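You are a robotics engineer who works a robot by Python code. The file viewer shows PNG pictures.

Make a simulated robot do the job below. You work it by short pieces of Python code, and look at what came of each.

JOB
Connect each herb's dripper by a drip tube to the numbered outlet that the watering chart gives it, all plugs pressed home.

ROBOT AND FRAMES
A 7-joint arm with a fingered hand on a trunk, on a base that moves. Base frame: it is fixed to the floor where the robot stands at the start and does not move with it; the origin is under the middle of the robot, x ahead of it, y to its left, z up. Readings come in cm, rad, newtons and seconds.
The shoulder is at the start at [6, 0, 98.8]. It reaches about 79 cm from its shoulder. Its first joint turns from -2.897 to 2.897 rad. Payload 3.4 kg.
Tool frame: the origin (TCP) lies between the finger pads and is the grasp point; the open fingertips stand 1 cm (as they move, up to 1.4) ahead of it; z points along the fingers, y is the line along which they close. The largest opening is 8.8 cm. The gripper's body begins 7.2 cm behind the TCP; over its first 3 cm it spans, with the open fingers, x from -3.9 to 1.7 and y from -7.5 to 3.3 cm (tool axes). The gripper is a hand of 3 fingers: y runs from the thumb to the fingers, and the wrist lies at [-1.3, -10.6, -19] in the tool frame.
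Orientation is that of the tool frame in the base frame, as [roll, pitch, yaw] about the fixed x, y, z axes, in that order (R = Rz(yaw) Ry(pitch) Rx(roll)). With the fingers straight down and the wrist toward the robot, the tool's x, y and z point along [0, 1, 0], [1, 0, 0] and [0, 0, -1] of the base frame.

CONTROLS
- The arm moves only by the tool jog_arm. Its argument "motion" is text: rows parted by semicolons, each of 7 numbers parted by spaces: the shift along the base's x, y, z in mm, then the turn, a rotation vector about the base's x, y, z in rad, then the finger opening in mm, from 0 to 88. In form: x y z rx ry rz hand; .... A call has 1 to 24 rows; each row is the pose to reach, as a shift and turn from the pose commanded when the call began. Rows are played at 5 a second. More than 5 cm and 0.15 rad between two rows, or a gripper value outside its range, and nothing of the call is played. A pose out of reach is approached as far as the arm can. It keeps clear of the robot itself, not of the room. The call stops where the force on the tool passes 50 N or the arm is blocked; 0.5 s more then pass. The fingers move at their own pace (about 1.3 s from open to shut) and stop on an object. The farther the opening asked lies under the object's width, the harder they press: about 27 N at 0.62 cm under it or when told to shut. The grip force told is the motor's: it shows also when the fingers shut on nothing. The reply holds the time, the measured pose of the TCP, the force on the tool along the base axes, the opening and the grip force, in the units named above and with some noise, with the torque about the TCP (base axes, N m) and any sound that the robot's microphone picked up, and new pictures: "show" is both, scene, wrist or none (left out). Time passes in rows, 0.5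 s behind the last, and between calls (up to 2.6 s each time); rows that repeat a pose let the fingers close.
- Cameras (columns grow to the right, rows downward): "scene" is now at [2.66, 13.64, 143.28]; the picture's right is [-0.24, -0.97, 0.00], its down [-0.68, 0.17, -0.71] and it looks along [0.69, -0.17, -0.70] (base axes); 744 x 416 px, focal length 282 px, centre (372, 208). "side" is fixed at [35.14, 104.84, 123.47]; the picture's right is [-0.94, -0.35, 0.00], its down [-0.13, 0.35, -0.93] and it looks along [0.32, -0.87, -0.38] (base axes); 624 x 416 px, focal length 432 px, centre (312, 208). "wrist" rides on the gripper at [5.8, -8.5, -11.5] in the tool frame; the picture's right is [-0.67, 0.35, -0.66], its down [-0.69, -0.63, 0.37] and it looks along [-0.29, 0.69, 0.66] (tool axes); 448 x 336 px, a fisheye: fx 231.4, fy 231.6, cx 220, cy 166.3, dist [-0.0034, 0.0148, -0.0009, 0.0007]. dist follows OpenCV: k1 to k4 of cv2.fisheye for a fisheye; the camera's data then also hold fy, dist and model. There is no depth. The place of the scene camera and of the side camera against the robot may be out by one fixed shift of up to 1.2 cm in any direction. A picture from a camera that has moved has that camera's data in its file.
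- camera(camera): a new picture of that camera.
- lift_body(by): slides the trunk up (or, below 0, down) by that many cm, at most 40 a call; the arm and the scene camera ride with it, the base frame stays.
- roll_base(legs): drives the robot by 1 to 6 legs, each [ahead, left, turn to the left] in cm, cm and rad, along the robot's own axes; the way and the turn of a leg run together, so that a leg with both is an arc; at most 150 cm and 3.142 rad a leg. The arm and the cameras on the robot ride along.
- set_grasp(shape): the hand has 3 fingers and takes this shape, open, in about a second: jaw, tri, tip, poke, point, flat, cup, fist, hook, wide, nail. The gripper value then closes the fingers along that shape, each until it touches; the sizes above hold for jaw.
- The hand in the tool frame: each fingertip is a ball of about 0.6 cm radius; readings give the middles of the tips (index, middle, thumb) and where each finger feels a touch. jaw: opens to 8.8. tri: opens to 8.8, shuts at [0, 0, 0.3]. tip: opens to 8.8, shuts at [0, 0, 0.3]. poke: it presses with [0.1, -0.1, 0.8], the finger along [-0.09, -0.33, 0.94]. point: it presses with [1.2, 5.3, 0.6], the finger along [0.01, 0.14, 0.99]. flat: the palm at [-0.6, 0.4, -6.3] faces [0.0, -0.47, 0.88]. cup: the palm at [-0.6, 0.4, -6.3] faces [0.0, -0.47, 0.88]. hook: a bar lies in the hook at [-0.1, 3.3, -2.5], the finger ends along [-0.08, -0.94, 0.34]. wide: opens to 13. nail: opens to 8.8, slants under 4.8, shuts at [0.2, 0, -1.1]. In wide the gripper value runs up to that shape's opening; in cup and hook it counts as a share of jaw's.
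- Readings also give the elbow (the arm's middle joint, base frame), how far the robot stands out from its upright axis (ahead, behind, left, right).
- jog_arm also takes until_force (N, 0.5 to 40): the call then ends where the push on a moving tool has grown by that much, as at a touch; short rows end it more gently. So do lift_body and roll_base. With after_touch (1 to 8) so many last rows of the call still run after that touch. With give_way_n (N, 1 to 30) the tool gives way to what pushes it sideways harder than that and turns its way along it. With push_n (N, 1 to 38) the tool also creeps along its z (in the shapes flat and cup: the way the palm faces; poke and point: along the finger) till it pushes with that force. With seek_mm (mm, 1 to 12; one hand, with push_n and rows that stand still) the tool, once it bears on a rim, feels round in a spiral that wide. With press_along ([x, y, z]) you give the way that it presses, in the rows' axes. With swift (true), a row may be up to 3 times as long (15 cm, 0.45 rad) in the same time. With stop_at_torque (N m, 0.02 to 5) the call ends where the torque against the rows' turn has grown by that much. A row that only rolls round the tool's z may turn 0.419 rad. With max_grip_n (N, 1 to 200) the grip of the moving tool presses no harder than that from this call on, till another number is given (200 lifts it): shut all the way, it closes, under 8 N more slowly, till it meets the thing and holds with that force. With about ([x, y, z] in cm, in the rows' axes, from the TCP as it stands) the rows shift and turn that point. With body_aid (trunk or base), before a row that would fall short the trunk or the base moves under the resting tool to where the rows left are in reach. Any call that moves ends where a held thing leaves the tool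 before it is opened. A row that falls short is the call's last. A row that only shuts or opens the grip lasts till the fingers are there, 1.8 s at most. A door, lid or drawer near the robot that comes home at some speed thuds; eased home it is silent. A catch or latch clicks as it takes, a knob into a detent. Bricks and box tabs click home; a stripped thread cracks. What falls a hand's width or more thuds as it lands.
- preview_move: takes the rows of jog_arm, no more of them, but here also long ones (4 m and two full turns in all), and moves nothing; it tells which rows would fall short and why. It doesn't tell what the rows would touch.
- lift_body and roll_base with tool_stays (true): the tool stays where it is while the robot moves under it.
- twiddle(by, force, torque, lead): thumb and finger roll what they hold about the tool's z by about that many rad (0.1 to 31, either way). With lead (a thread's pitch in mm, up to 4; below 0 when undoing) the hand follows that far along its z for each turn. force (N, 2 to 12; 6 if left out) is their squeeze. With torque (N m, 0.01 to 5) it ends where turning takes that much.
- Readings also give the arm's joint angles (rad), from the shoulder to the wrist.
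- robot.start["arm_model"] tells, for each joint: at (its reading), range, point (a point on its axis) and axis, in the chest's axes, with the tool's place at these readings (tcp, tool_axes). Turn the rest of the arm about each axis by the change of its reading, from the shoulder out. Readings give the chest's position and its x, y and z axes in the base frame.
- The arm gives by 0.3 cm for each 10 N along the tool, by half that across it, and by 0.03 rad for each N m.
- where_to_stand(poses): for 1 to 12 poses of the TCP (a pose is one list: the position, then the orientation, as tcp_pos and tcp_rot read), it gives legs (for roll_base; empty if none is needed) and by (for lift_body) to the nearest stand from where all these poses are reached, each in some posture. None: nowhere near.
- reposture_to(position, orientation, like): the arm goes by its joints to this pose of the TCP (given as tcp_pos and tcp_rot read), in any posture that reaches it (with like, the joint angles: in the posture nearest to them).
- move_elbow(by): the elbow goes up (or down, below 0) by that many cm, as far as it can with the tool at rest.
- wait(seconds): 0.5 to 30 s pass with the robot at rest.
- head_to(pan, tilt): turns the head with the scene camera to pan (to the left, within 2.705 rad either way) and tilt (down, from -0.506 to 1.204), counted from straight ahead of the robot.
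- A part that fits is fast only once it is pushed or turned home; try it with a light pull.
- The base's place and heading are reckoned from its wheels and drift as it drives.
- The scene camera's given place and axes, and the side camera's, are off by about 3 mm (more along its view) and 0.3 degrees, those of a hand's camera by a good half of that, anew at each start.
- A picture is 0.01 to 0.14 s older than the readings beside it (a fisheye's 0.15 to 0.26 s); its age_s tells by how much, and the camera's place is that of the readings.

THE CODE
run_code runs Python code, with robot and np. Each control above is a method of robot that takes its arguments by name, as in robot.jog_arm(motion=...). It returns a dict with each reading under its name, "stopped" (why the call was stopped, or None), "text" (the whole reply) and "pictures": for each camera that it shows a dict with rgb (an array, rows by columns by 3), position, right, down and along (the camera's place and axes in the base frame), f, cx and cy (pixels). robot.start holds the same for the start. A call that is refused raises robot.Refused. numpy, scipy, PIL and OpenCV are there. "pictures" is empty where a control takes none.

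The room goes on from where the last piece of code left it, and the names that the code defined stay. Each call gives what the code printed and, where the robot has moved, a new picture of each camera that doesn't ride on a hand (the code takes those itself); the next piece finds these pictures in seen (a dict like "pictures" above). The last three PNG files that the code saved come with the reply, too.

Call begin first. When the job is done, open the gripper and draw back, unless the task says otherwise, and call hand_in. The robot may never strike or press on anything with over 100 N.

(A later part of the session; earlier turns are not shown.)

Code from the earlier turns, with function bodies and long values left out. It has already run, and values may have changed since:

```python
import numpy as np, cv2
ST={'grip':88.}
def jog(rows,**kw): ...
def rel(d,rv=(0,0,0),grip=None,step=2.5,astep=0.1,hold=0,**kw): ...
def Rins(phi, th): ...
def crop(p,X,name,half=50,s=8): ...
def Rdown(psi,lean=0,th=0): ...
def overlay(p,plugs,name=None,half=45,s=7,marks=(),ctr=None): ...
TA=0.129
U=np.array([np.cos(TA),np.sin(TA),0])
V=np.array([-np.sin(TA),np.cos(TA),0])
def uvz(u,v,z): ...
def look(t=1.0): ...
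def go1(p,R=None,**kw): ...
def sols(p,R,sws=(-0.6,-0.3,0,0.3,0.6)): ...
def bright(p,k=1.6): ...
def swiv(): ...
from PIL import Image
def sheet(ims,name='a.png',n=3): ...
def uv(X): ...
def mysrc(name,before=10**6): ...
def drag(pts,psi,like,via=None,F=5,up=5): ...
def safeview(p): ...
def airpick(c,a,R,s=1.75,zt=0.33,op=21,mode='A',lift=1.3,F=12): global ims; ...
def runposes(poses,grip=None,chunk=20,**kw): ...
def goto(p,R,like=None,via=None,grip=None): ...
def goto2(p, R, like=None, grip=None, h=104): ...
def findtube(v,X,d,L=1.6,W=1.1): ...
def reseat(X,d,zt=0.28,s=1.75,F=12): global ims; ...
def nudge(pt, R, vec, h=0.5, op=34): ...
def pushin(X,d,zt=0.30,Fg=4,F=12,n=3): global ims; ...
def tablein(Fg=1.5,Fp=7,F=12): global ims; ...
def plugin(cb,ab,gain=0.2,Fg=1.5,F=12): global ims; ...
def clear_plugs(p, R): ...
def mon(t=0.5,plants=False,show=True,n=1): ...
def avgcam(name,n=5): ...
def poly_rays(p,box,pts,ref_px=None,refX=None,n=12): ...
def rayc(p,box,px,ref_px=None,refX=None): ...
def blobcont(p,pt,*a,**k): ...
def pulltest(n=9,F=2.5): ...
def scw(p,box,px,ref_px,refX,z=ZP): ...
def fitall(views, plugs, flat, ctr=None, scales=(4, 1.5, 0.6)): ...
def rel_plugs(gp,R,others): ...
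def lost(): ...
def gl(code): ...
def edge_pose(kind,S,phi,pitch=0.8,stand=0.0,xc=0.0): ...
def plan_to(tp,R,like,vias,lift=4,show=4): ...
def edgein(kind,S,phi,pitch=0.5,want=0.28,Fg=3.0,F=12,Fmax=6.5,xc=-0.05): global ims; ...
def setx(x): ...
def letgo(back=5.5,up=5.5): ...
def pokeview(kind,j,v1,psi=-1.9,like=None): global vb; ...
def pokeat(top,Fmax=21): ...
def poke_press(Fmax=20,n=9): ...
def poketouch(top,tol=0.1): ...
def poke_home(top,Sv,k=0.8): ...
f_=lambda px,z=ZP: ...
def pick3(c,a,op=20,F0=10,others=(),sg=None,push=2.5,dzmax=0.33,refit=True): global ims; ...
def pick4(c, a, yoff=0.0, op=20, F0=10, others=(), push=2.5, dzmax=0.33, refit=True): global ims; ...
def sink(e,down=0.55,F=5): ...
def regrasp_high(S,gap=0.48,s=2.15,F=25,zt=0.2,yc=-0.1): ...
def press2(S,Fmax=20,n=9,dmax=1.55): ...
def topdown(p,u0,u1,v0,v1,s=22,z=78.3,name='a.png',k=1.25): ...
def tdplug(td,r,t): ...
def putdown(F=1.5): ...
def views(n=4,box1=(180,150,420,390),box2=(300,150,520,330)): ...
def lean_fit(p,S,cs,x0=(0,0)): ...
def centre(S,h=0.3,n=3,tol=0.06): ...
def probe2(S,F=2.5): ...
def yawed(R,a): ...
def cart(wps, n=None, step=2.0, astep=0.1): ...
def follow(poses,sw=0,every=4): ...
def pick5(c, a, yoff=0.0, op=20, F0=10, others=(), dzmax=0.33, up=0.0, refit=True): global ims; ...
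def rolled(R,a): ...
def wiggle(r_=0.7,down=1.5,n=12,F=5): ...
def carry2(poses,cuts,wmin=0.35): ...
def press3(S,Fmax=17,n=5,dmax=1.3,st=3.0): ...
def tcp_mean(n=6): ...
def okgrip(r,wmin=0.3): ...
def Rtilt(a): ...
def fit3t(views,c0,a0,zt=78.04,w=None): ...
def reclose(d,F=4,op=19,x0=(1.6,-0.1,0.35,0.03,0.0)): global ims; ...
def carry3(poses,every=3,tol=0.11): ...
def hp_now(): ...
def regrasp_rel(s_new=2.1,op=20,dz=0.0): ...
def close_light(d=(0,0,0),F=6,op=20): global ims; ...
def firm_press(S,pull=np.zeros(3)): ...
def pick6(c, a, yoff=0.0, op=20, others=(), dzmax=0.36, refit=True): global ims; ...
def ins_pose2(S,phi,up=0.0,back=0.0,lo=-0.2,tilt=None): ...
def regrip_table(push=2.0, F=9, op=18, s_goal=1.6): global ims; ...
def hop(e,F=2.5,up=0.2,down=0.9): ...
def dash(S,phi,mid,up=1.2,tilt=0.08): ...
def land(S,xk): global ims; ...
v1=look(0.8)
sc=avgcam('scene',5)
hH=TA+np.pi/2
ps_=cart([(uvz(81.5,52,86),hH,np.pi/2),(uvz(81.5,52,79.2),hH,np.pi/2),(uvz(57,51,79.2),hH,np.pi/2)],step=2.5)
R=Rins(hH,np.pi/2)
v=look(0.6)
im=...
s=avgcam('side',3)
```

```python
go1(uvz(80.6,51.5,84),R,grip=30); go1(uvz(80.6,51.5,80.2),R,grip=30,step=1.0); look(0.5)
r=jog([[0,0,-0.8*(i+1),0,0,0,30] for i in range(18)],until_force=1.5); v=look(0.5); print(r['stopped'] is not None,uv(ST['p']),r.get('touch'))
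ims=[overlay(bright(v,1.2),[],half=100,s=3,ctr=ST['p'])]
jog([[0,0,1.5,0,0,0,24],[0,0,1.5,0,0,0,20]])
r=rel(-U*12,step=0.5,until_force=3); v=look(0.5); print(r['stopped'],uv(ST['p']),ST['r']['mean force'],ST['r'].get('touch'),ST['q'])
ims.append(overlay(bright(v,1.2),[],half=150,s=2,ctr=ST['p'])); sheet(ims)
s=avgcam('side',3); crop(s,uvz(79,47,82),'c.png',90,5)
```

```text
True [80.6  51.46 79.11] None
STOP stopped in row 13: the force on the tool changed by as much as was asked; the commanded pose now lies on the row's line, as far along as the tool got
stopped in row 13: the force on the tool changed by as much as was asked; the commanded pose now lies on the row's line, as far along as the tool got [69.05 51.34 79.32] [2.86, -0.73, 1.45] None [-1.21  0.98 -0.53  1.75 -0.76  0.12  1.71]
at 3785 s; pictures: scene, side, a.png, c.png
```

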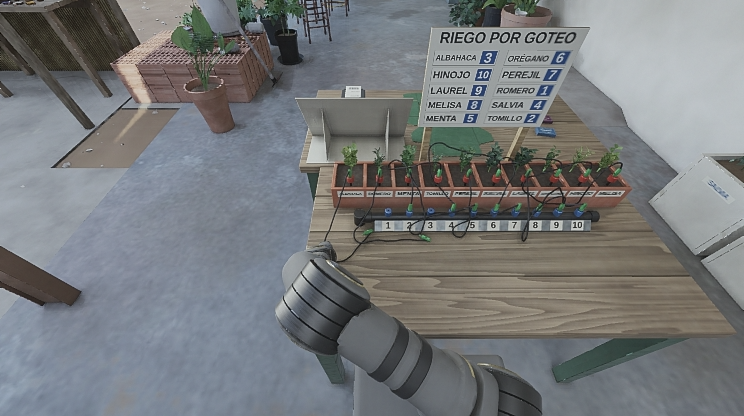

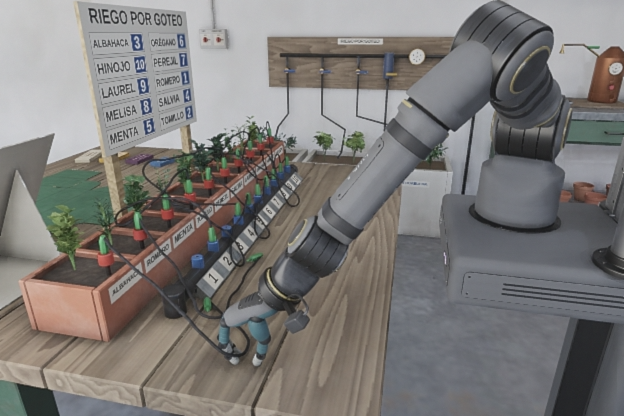

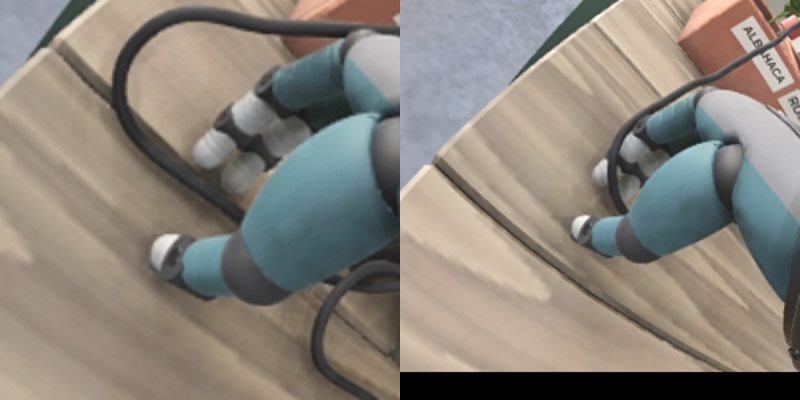

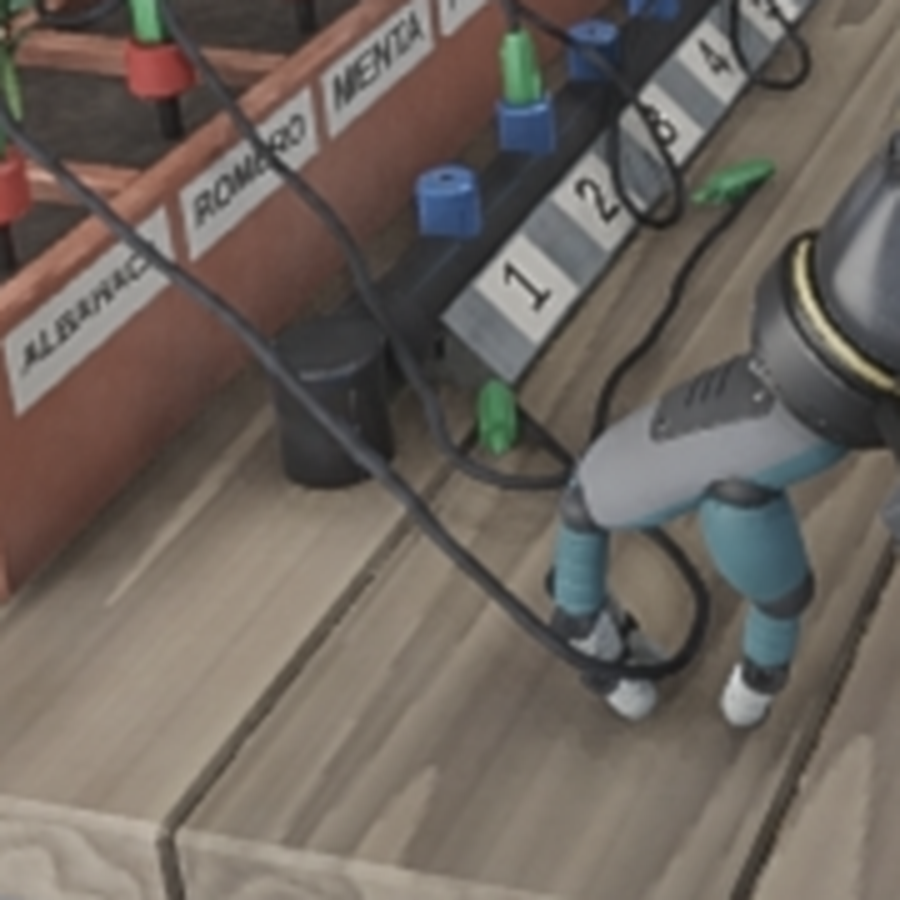

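```python
r=rel(U*1.5,step=0.7); v=look(0.6); print(uv(ST['p']),ST['r']['mean force'],ST['q'],swiv())
sc=avgcam('scene',6); crop(sc,uvz(78,42,79),'b.png',40,12)
s=avgcam('side',5); crop(s,uvz(79,43,80),'c.png',45,11)
Image.fromarray(np.asarray(bright(v,1.2)['rgb'])).resize((1120,840),Image.BICUBIC).save('a.png')
```

```text
[70.64 51.45 79.08] [0.11, -0.1, 0.06] [-1.13  0.99 -0.49  1.69 -0.76  0.14  1.67] -0.42000116139893173
at 3787 s; pictures: scene, side, b.png, c.png, a.png
```

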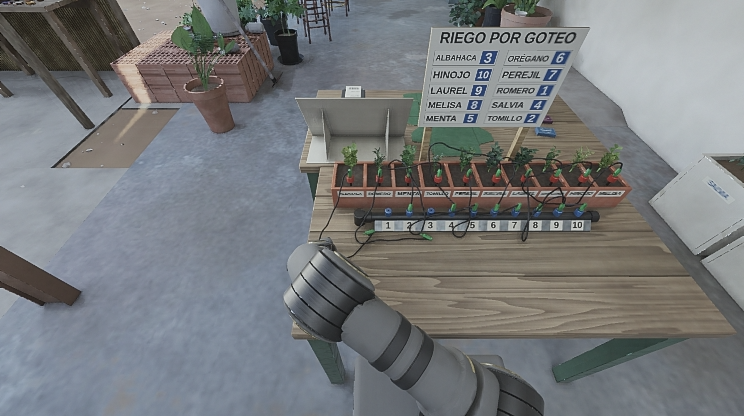

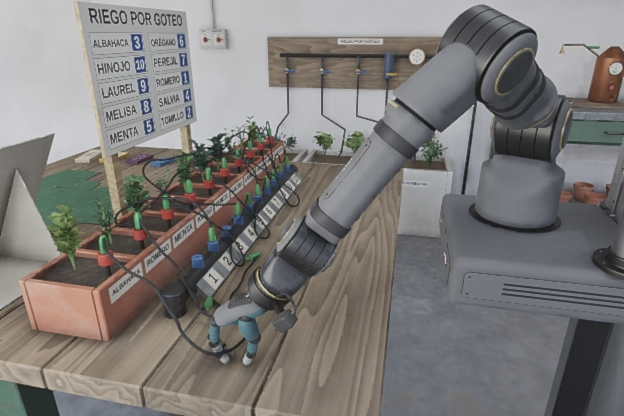

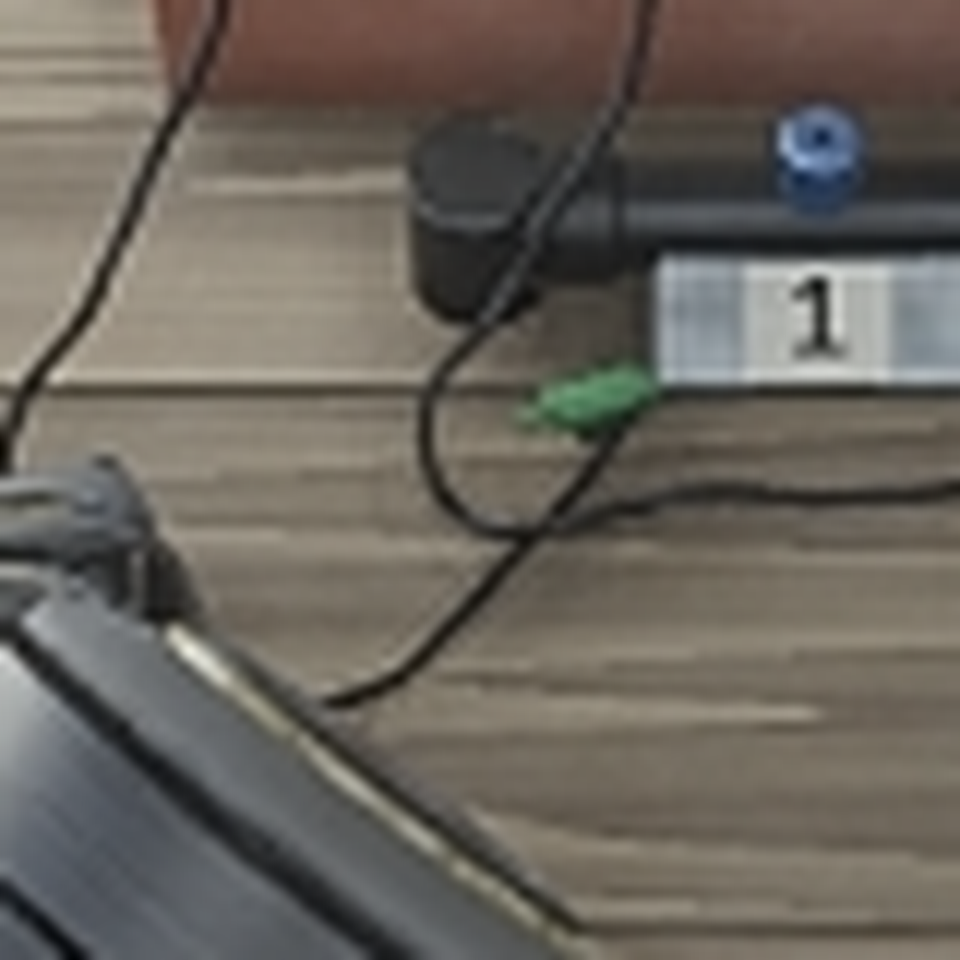

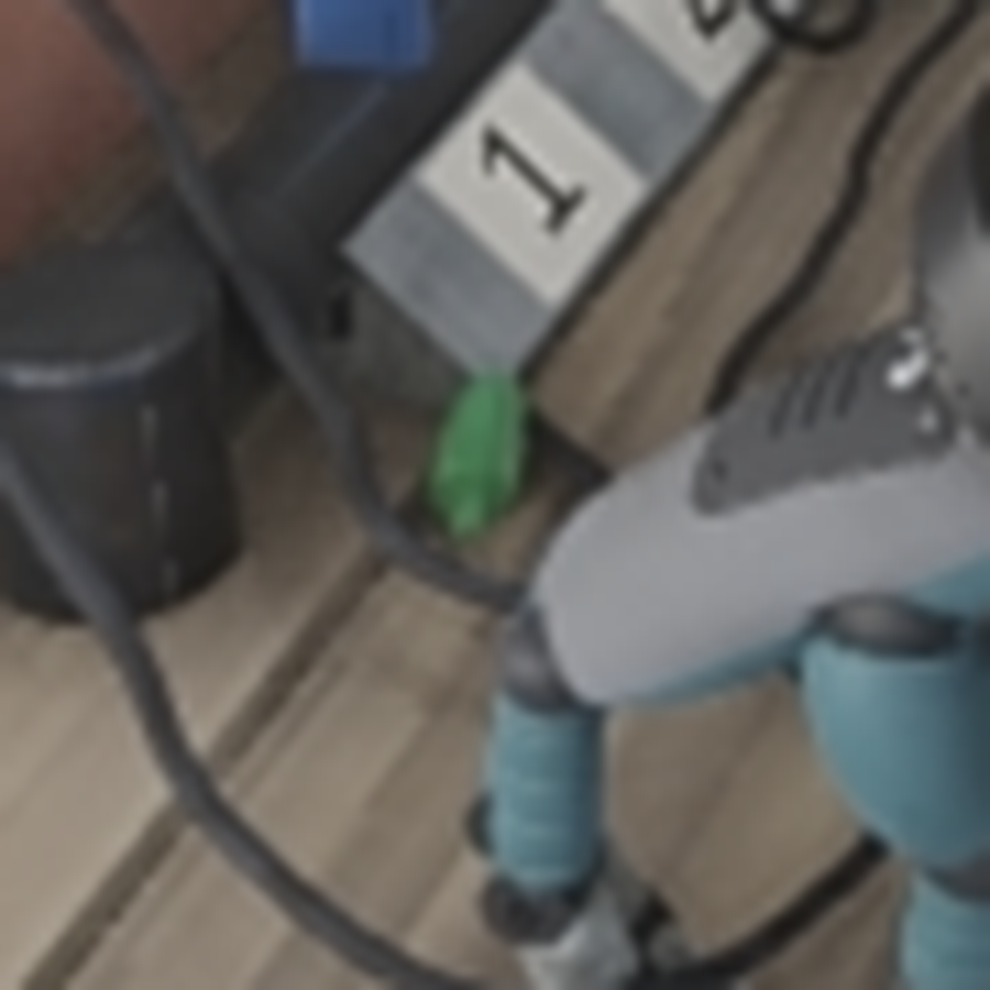

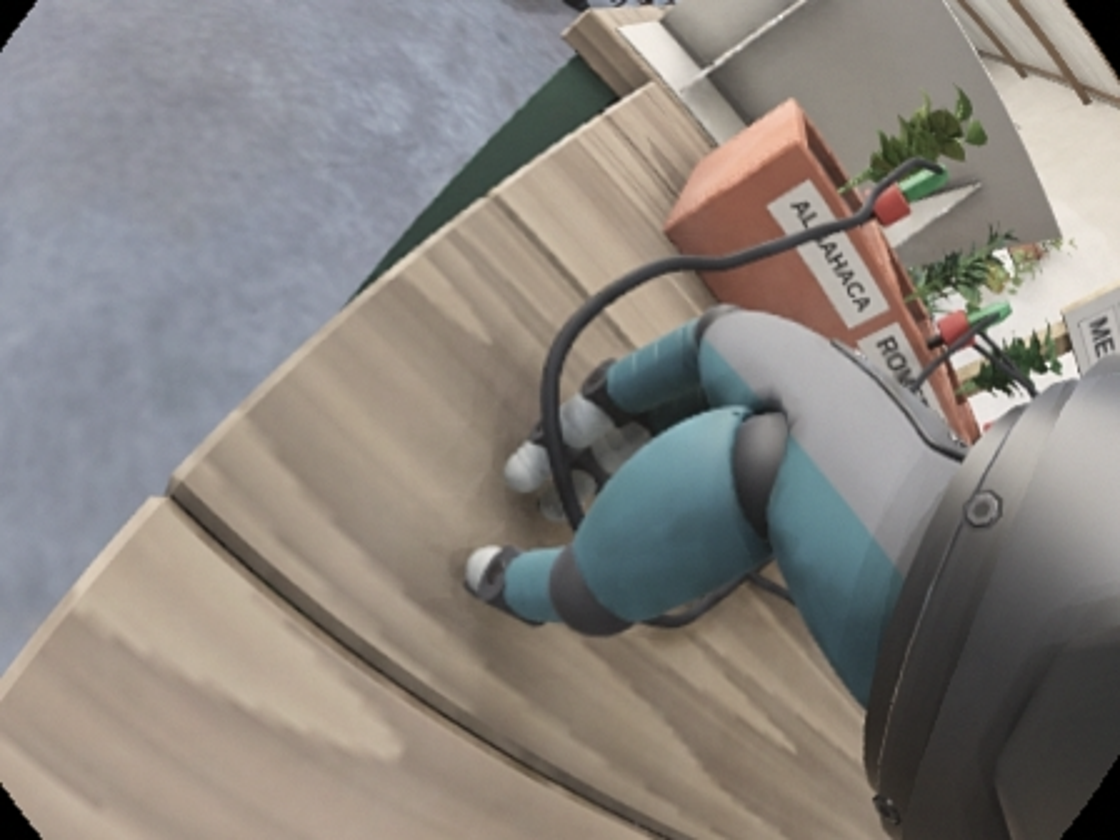

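```python
r=rel([0,0,0.3],grip=60,hold=2); r=rel(U*0.5,grip=88,hold=3); v=look(0.5); ims=[overlay(bright(v,1.2),[],half=150,s=2,ctr=ST['p'])]
r=rel(U*1.0+[0,0,3.5],step=0.6,until_force=3); v=look(0.5); ims.append(overlay(bright(v,1.2),[],half=150,s=2,ctr=ST['p']))
r=rel([0,0,4],step=0.8,until_force=3); v=look(0.5); ims.append(overlay(bright(v,1.2),[],half=150,s=2,ctr=ST['p'])); sheet(ims); print(ST['q'],swiv(),ST['r']['mean force'])
s=avgcam('side',4); crop(s,uvz(79,47,82),'c.png',90,5)
```

```text
[-0.98  0.75 -0.33  1.71 -0.74  0.32  1.44] -0.22458770519763205 [0.11, -0.12, 0.11]
at 3795 s; pictures: scene, side, a.png, c.png
```

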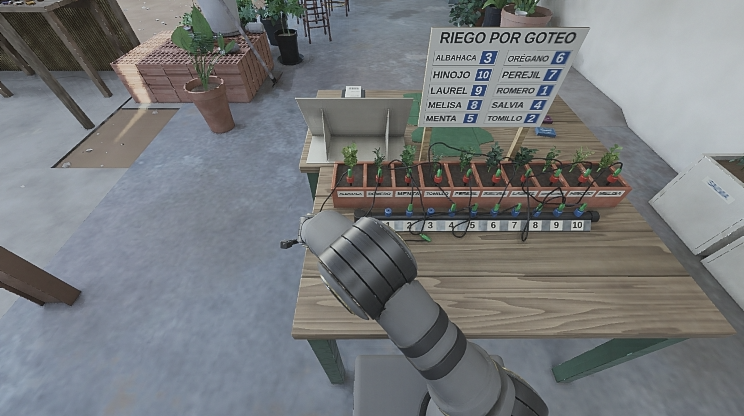

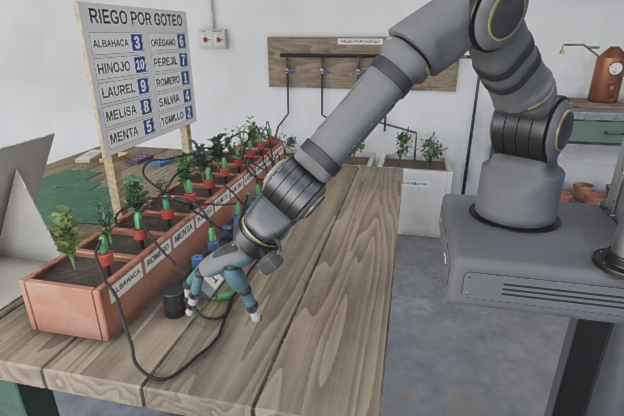

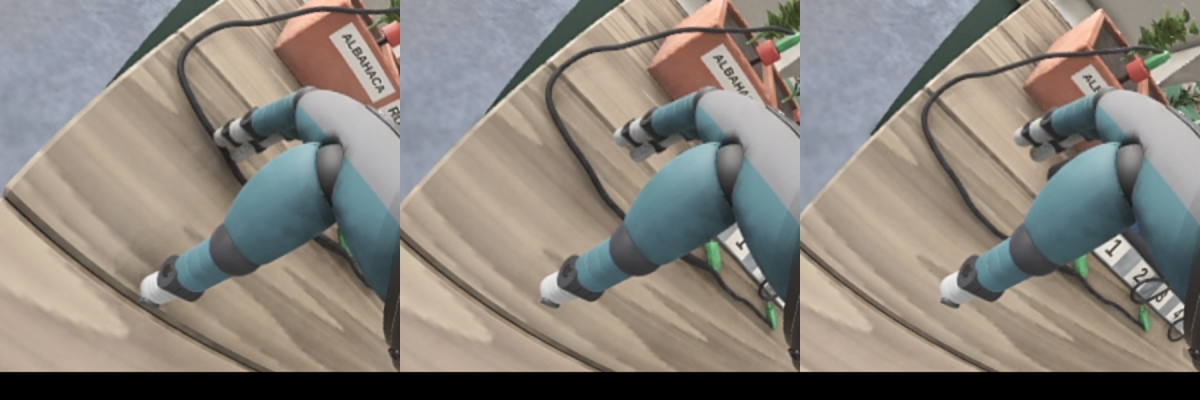

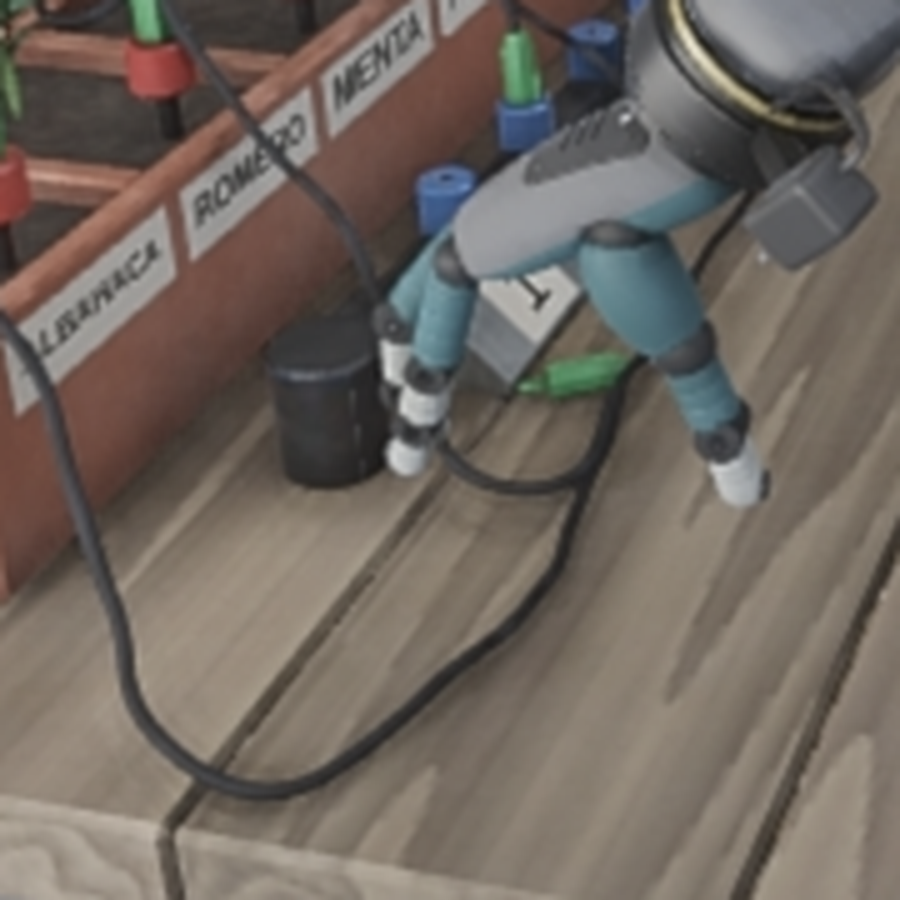

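```python
v1=goto2(uvz(72,30,94),Rdown(-1.9,0.2),like=(0,0.5,1),grip=22); v1=look(0.8)
td=topdown(v1,66,92,18,60,s=26)
v1b=goto2(uvz(72,22,92),Rdown(-1.9,0.2),like=(0,0.5,1),grip=22); v1b=look(0.8)
tdb=topdown(v1b,68,88,14,48,s=32,name='b.png')
s=avgcam('side',5); crop(s,uvz(79,36,79),'c.png',45,11)
```

```text
goto q [-0.25  0.35 -0.    1.96 -0.56  0.55  1.14] 0 0.61
travel rows 15 clear 10.7 end [67.73 38.69 94.  ]
goto q [-0.03  0.37  0.    2.02 -0.53  0.41  0.94] 0 0.55
travel rows 9 clear 17.3 end [68.72 30.75 92.  ]
at 3809 s; pictures: scene, side, a.png, b.png, c.png
```

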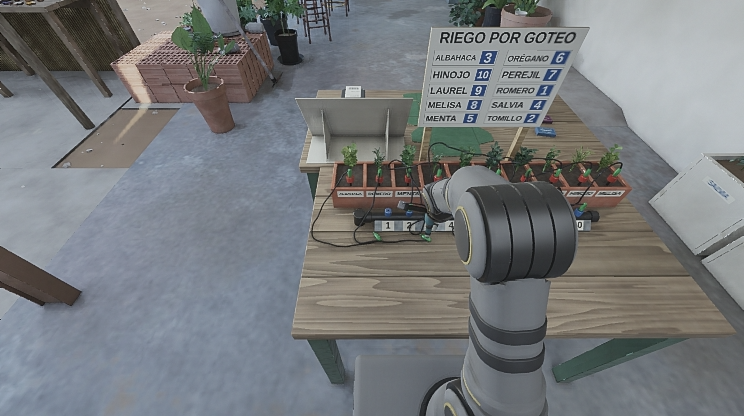

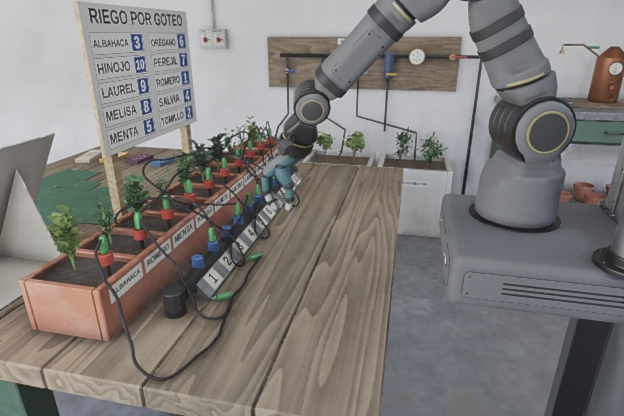

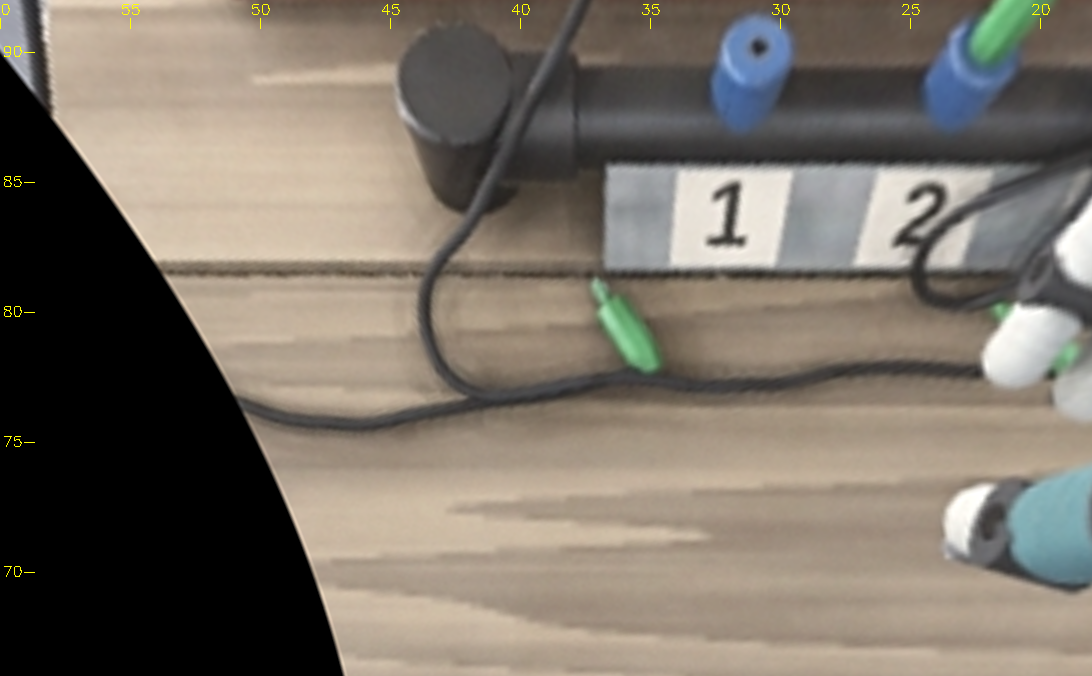

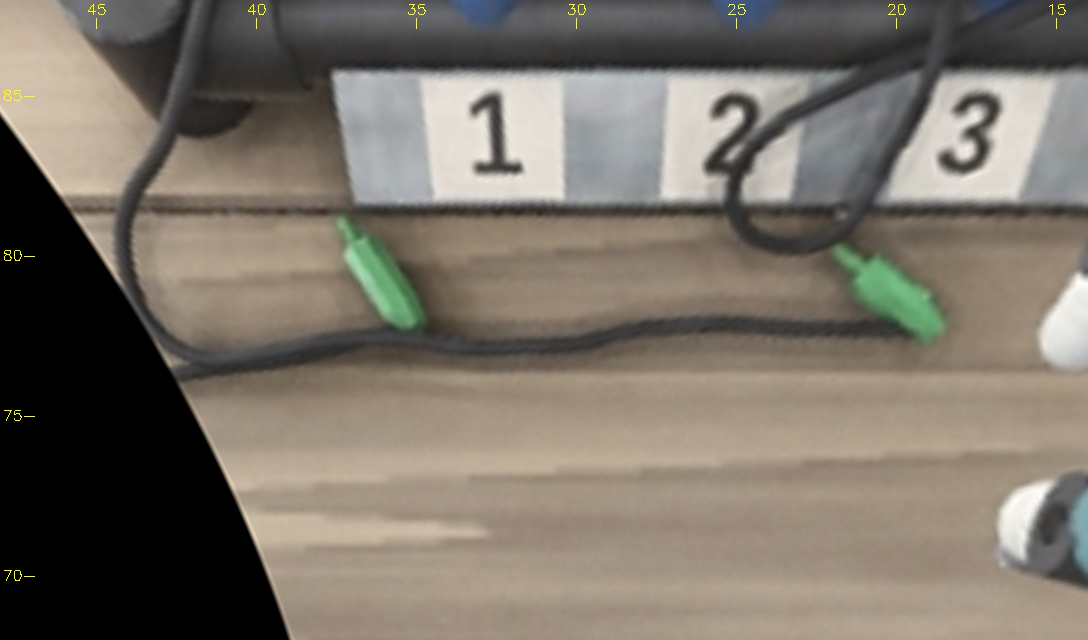

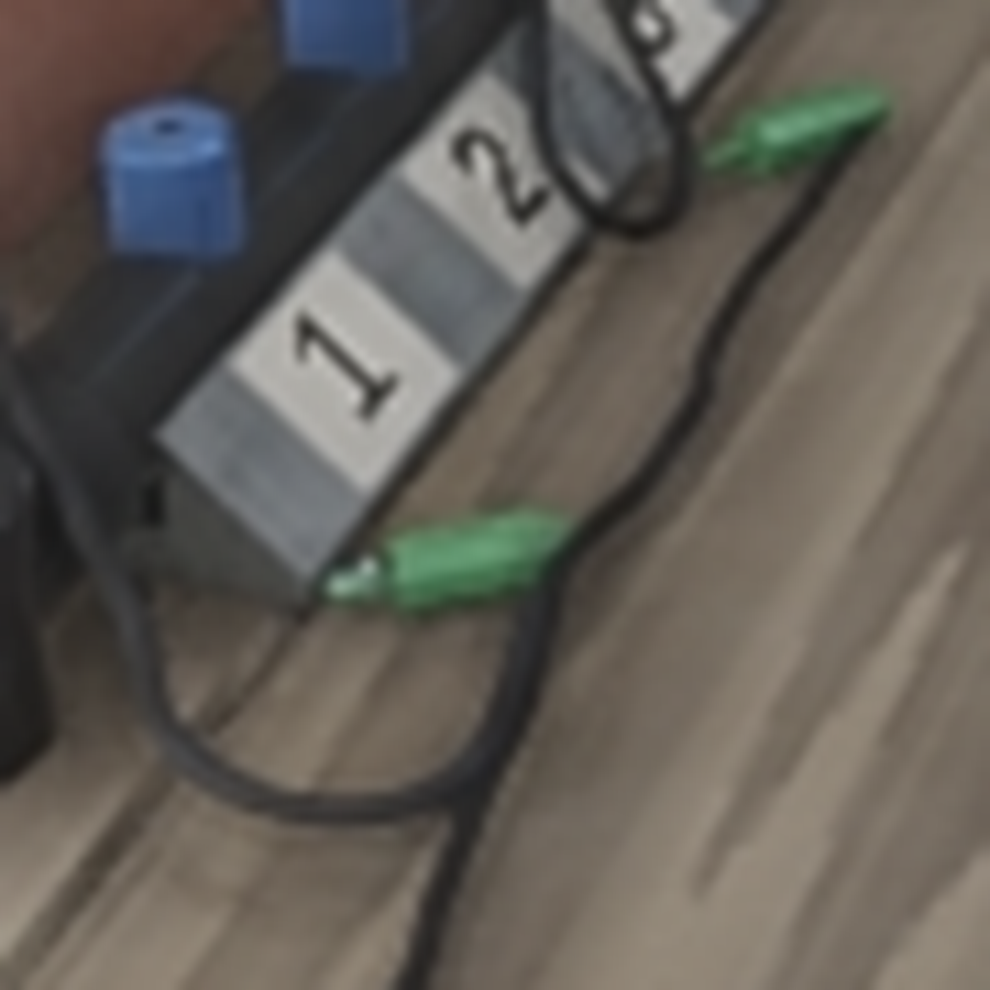

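```python
R=Rins(hH,np.pi/2)
v=goto2(uvz(75.8,47.3,86),R,like=(-1.2,0.4,1.7),grip=30); go1(uvz(75.8,47.3,80.2),R,grip=30,step=1.5); look(0.5); print(ST['q'],swiv())
r=jog([[0,0,-0.8*(i+1),0,0,0,30] for i in range(18)],until_force=1.5); v=look(0.5); print(r['stopped'] is not None,uv(ST['p']),r.get('touch'))
ims=[overlay(bright(v,1.2),[],half=100,s=3,ctr=ST['p'])]
jog([[0,0,1.5,0,0,0,24],[0,0,1.5,0,0,0,20]])
r=rel(-U*8+V*3.0,step=0.5,until_force=2.5); v=look(0.5); print(r['stopped'],uv(ST['p']),ST['r']['mean force'],ST['r'].get('touch'),ST['q'])
ims.append(overlay(bright(v,1.2),[],half=150,s=2,ctr=ST['p'])); sheet(ims)
s=avgcam('side',3); crop(s,uvz(75,44,80),'c.png',80,6)
sc=avgcam('scene',4); crop(sc,uvz(76,40,79),'b.png',45,10)
```

```text
goto q [-0.58  0.75 -0.    1.69 -1.19  0.36  1.65] 0 0.88
travel rows 18 clear 3.6 end [69.35 56.33 86.  ]
[-0.95  0.98 -0.46  1.63 -0.6   0.11  1.35] -0.3860972243146322
True [75.8  47.18 79.  ] None
None [67.75 50.36 79.07] [0.36, 0.26, 0.19] None [-1.3   0.99 -0.62  1.83 -0.47  0.06  1.49]
at 3828 s; pictures: scene, side, a.png, c.png, b.png
```

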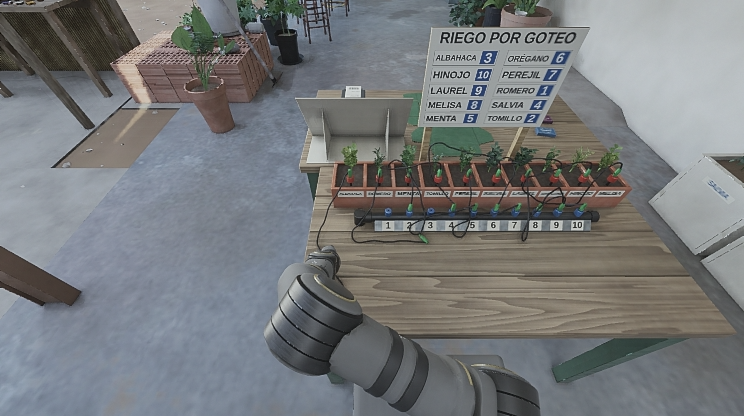

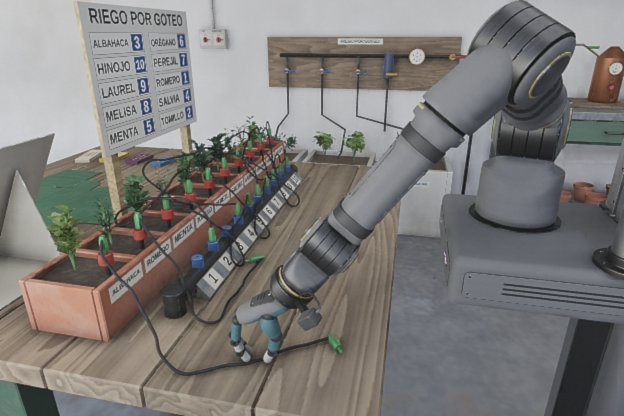

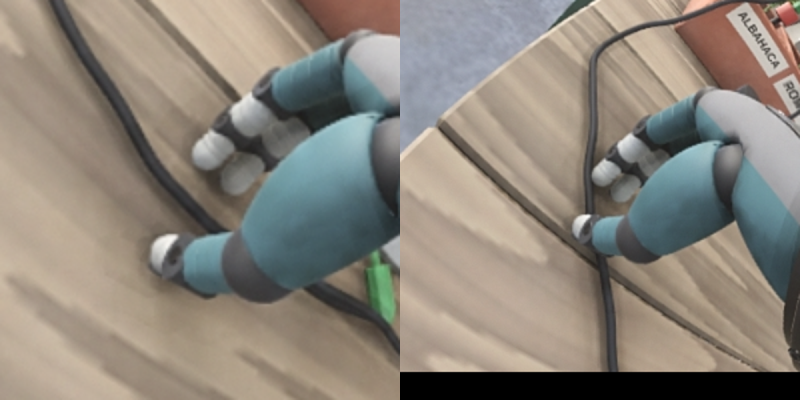

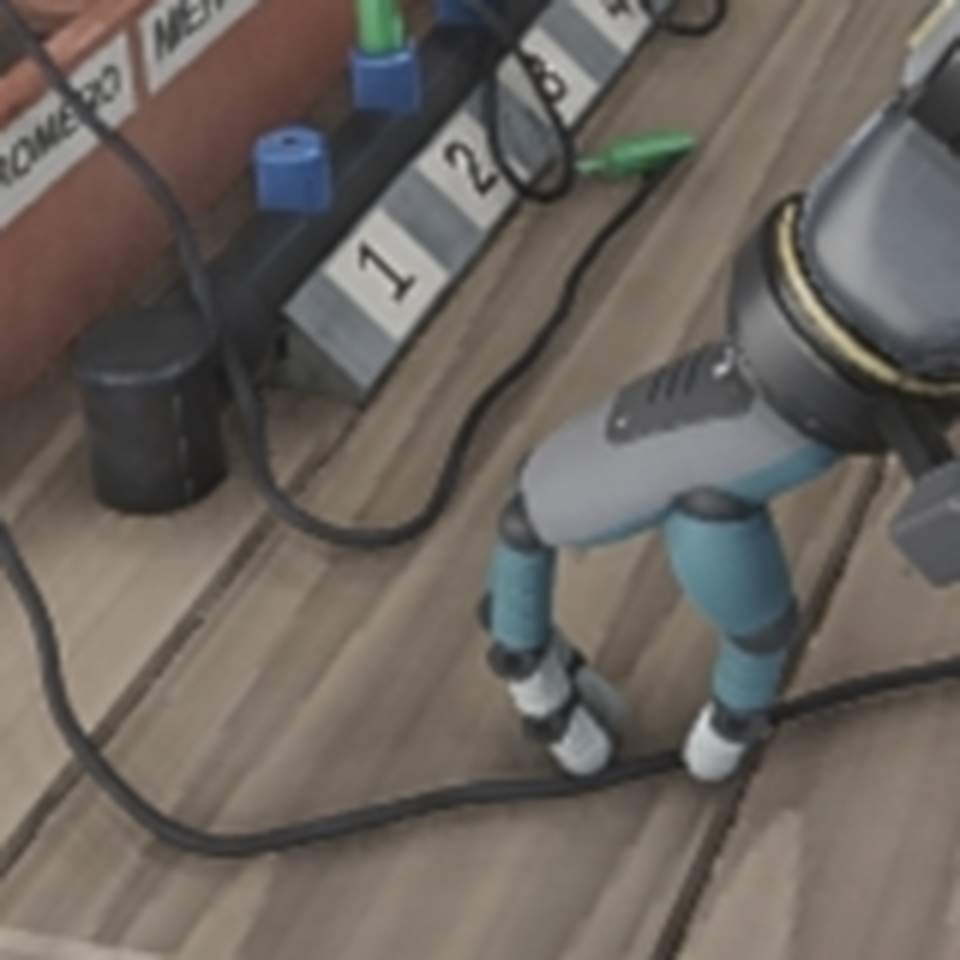

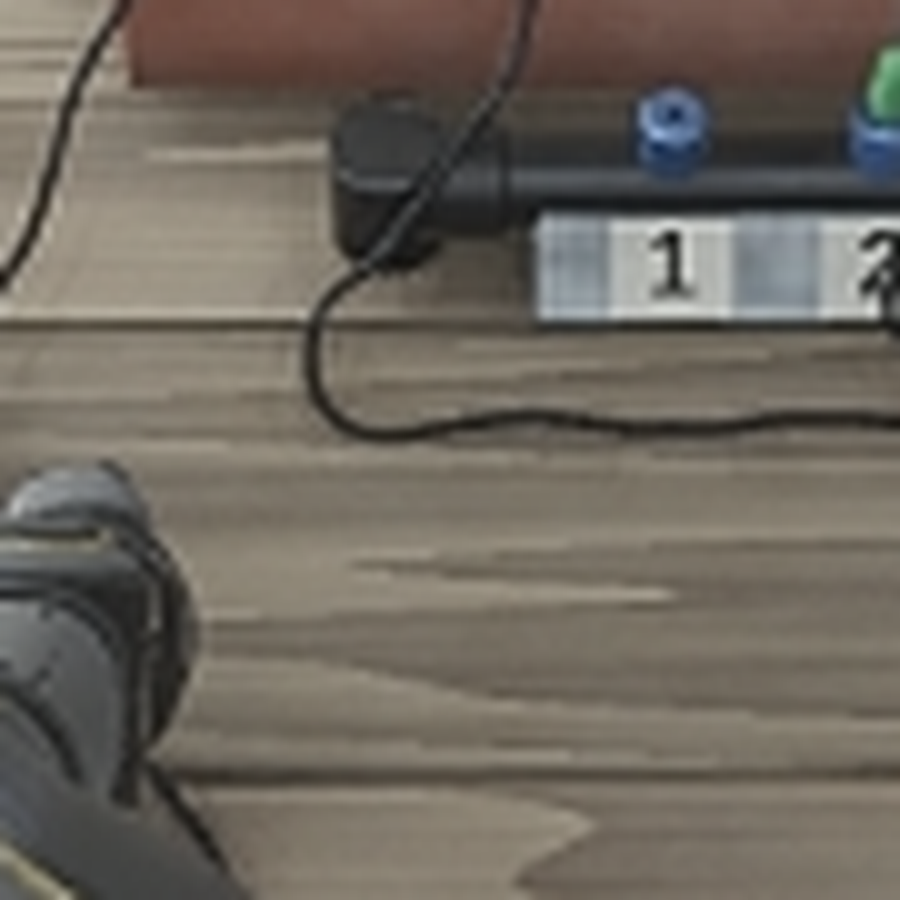

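```python
r=rel([0,0,0.3]+U*0.5,grip=44,hold=2); r=rel(U*0.5+[0,0,3.0],step=0.6,until_force=3); v=look(0.5); ims=[overlay(bright(v,1.2),[],half=150,s=2,ctr=ST['p'])]
r=rel([0,0,6],step=1.5); sheet(ims,name='b.png'); print(ST['q'],swiv())
v1=goto2(uvz(64,34,95),Rdown(-1.9,0.2),like=(0,0.5,1),grip=22); v1=look(0.8)
td=topdown(v1,50,86,14,60,s=22)
s=avgcam('side',4); crop(s,uvz(68,42,80),'c.png',100,5)
```

```text
[-1.21  0.68 -0.56  1.87 -0.52  0.26  1.32] -0.3380125318657804
joint path: lowest z, farthest u (np.float64(102.7), np.float64(74.4))
q [-0.48  0.13 -0.04  2.22 -0.63  0.59  1.38]
at 3839 s; pictures: scene, side, b.png, a.png, c.png
```

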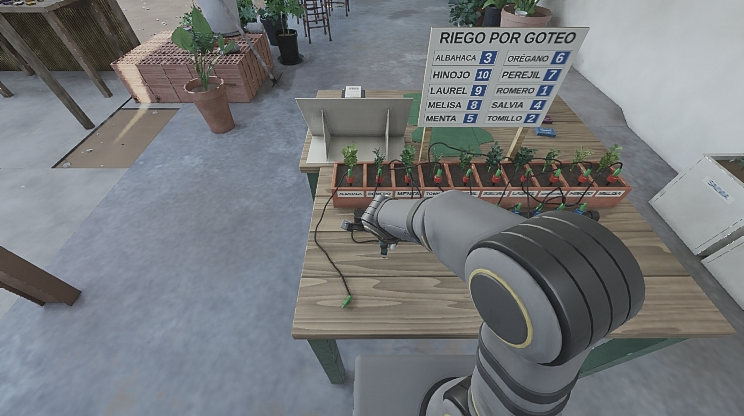

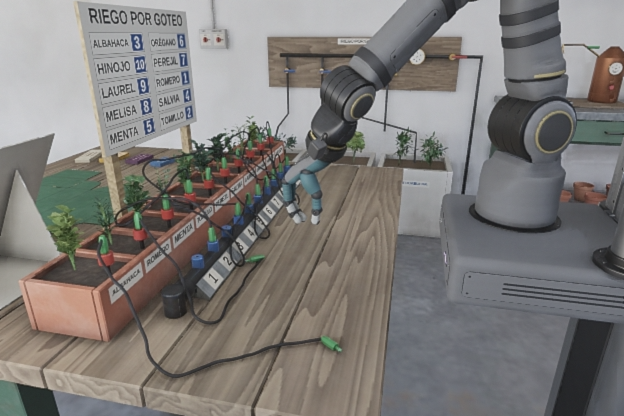

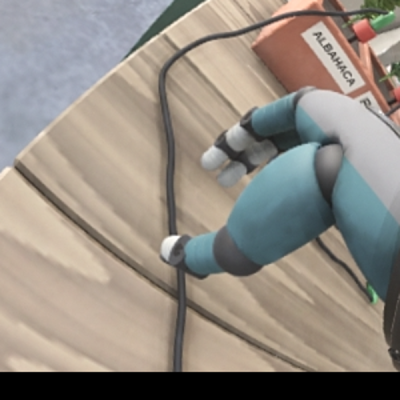

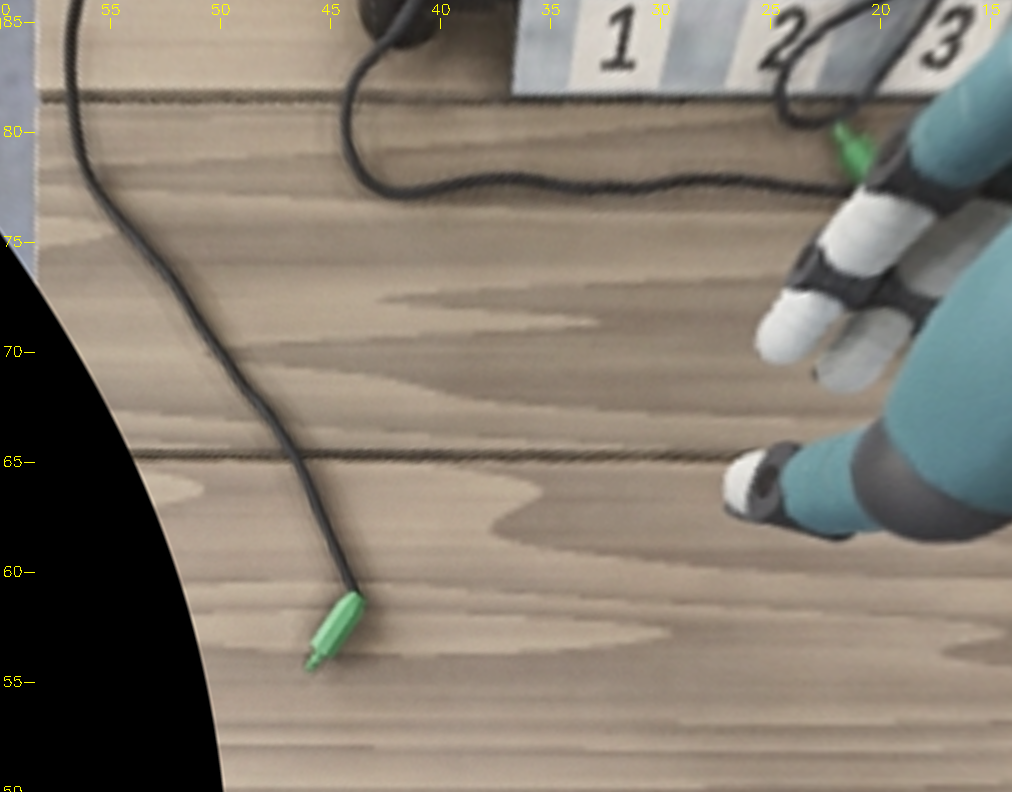

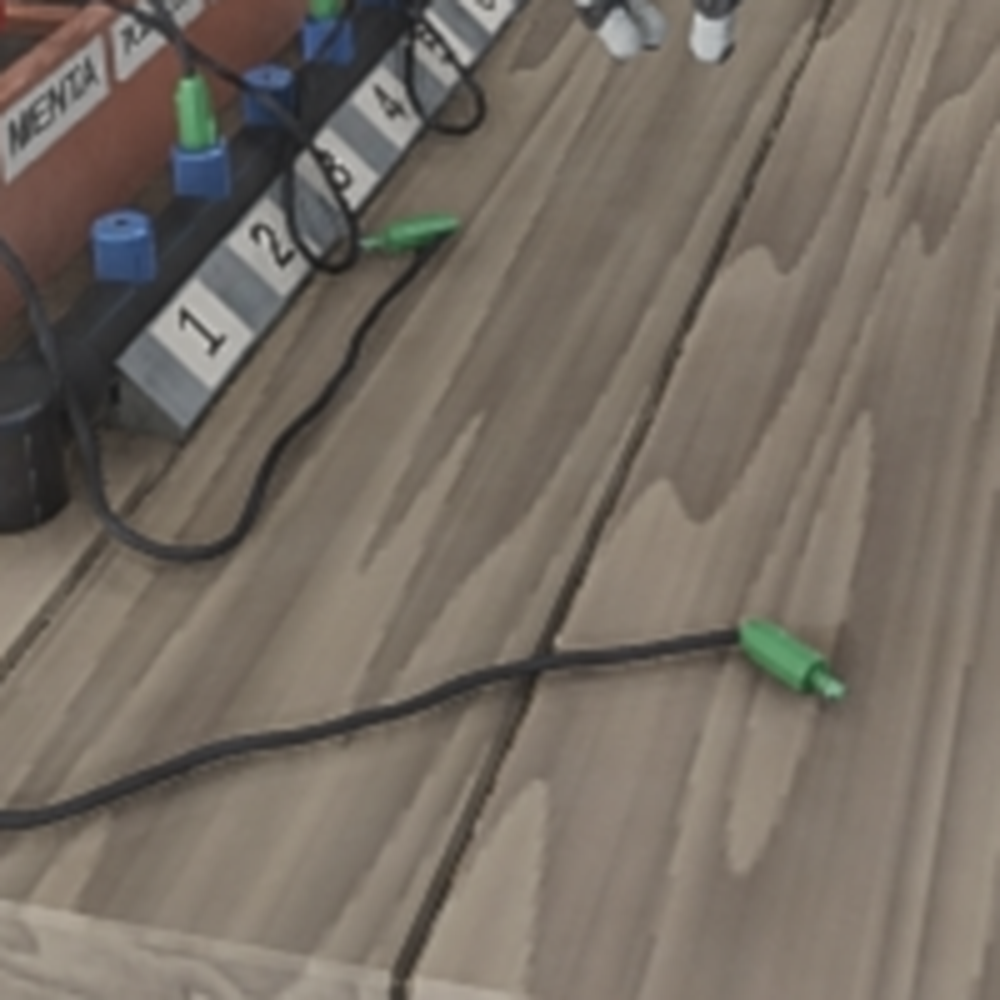

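```python
R=Rins(hH,np.pi/2)
v=goto2(uvz(77.3,30,87),R,like=(0,-0.4,0),grip=28); go1(uvz(77.3,30,80.3),R,grip=28,step=1.5); look(0.5); print(ST['q'],swiv())
r=jog([[0,0,-0.8*(i+1),0,0,0,28] for i in range(18)],until_force=1.5); v=look(0.5); print(r['stopped'] is not None,uv(ST['p']),r.get('touch'))
ims=[overlay(bright(v,1.2),[],half=100,s=3,ctr=ST['p'])]
jog([[0,0,1.5,0,0,0,26],[0,0,1.5,0,0,0,24]])
r=rel(-U*7.5,step=0.5,until_force=2.5); v=look(0.5); print(r['stopped'],uv(ST['p']),ST['r']['mean force'],ST['r'].get('touch'),ST['q'])
ims.append(overlay(bright(v,1.2),[],half=150,s=2,ctr=ST['p']))
s=avgcam('side',3); crop(s,uvz(72,28,80),'c.png',70,7)
r=rel([0,0,0.3]+U*0.3,grip=50,hold=2); r=rel(U*0.5+[0,0,3.0],step=0.6,until_force=3); v=look(0.5); ims.append(overlay(bright(v,1.2),[],half=150,s=2,ctr=ST['p'])); sheet(ims)
rel([0,0,4]); go1(uvz(68,19,87),R,grip=22); v2=look(0.7); td=topdown(v2,58,84,12,44,s=30,name='b.png'); print(ST['q'],swiv())
```

```text
joint path: lowest z, farthest u (np.float64(102.9), np.float64(82.8))
q [-0.39  0.61 -0.25  1.93 -0.26 -0.02  0.49]
[-0.43  0.83 -0.29  1.87 -0.21 -0.17  0.52] -0.21929476046588262
True [77.42 30.   78.86] [[0.82, 2.1, 1.0], [-0.72, 1.75, 1.03], None]
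None [69.95 29.92 79.12] [-0.15, 0.44, 0.1] None [-0.58  0.76 -0.38  2.16 -0.11 -0.36  0.5 ]
[-0.04  0.38 -0.2   2.35 -0.6  -0.26  0.51] -0.07318432401790562
at 3864 s; pictures: scene, side, c.png, a.png, b.png
```

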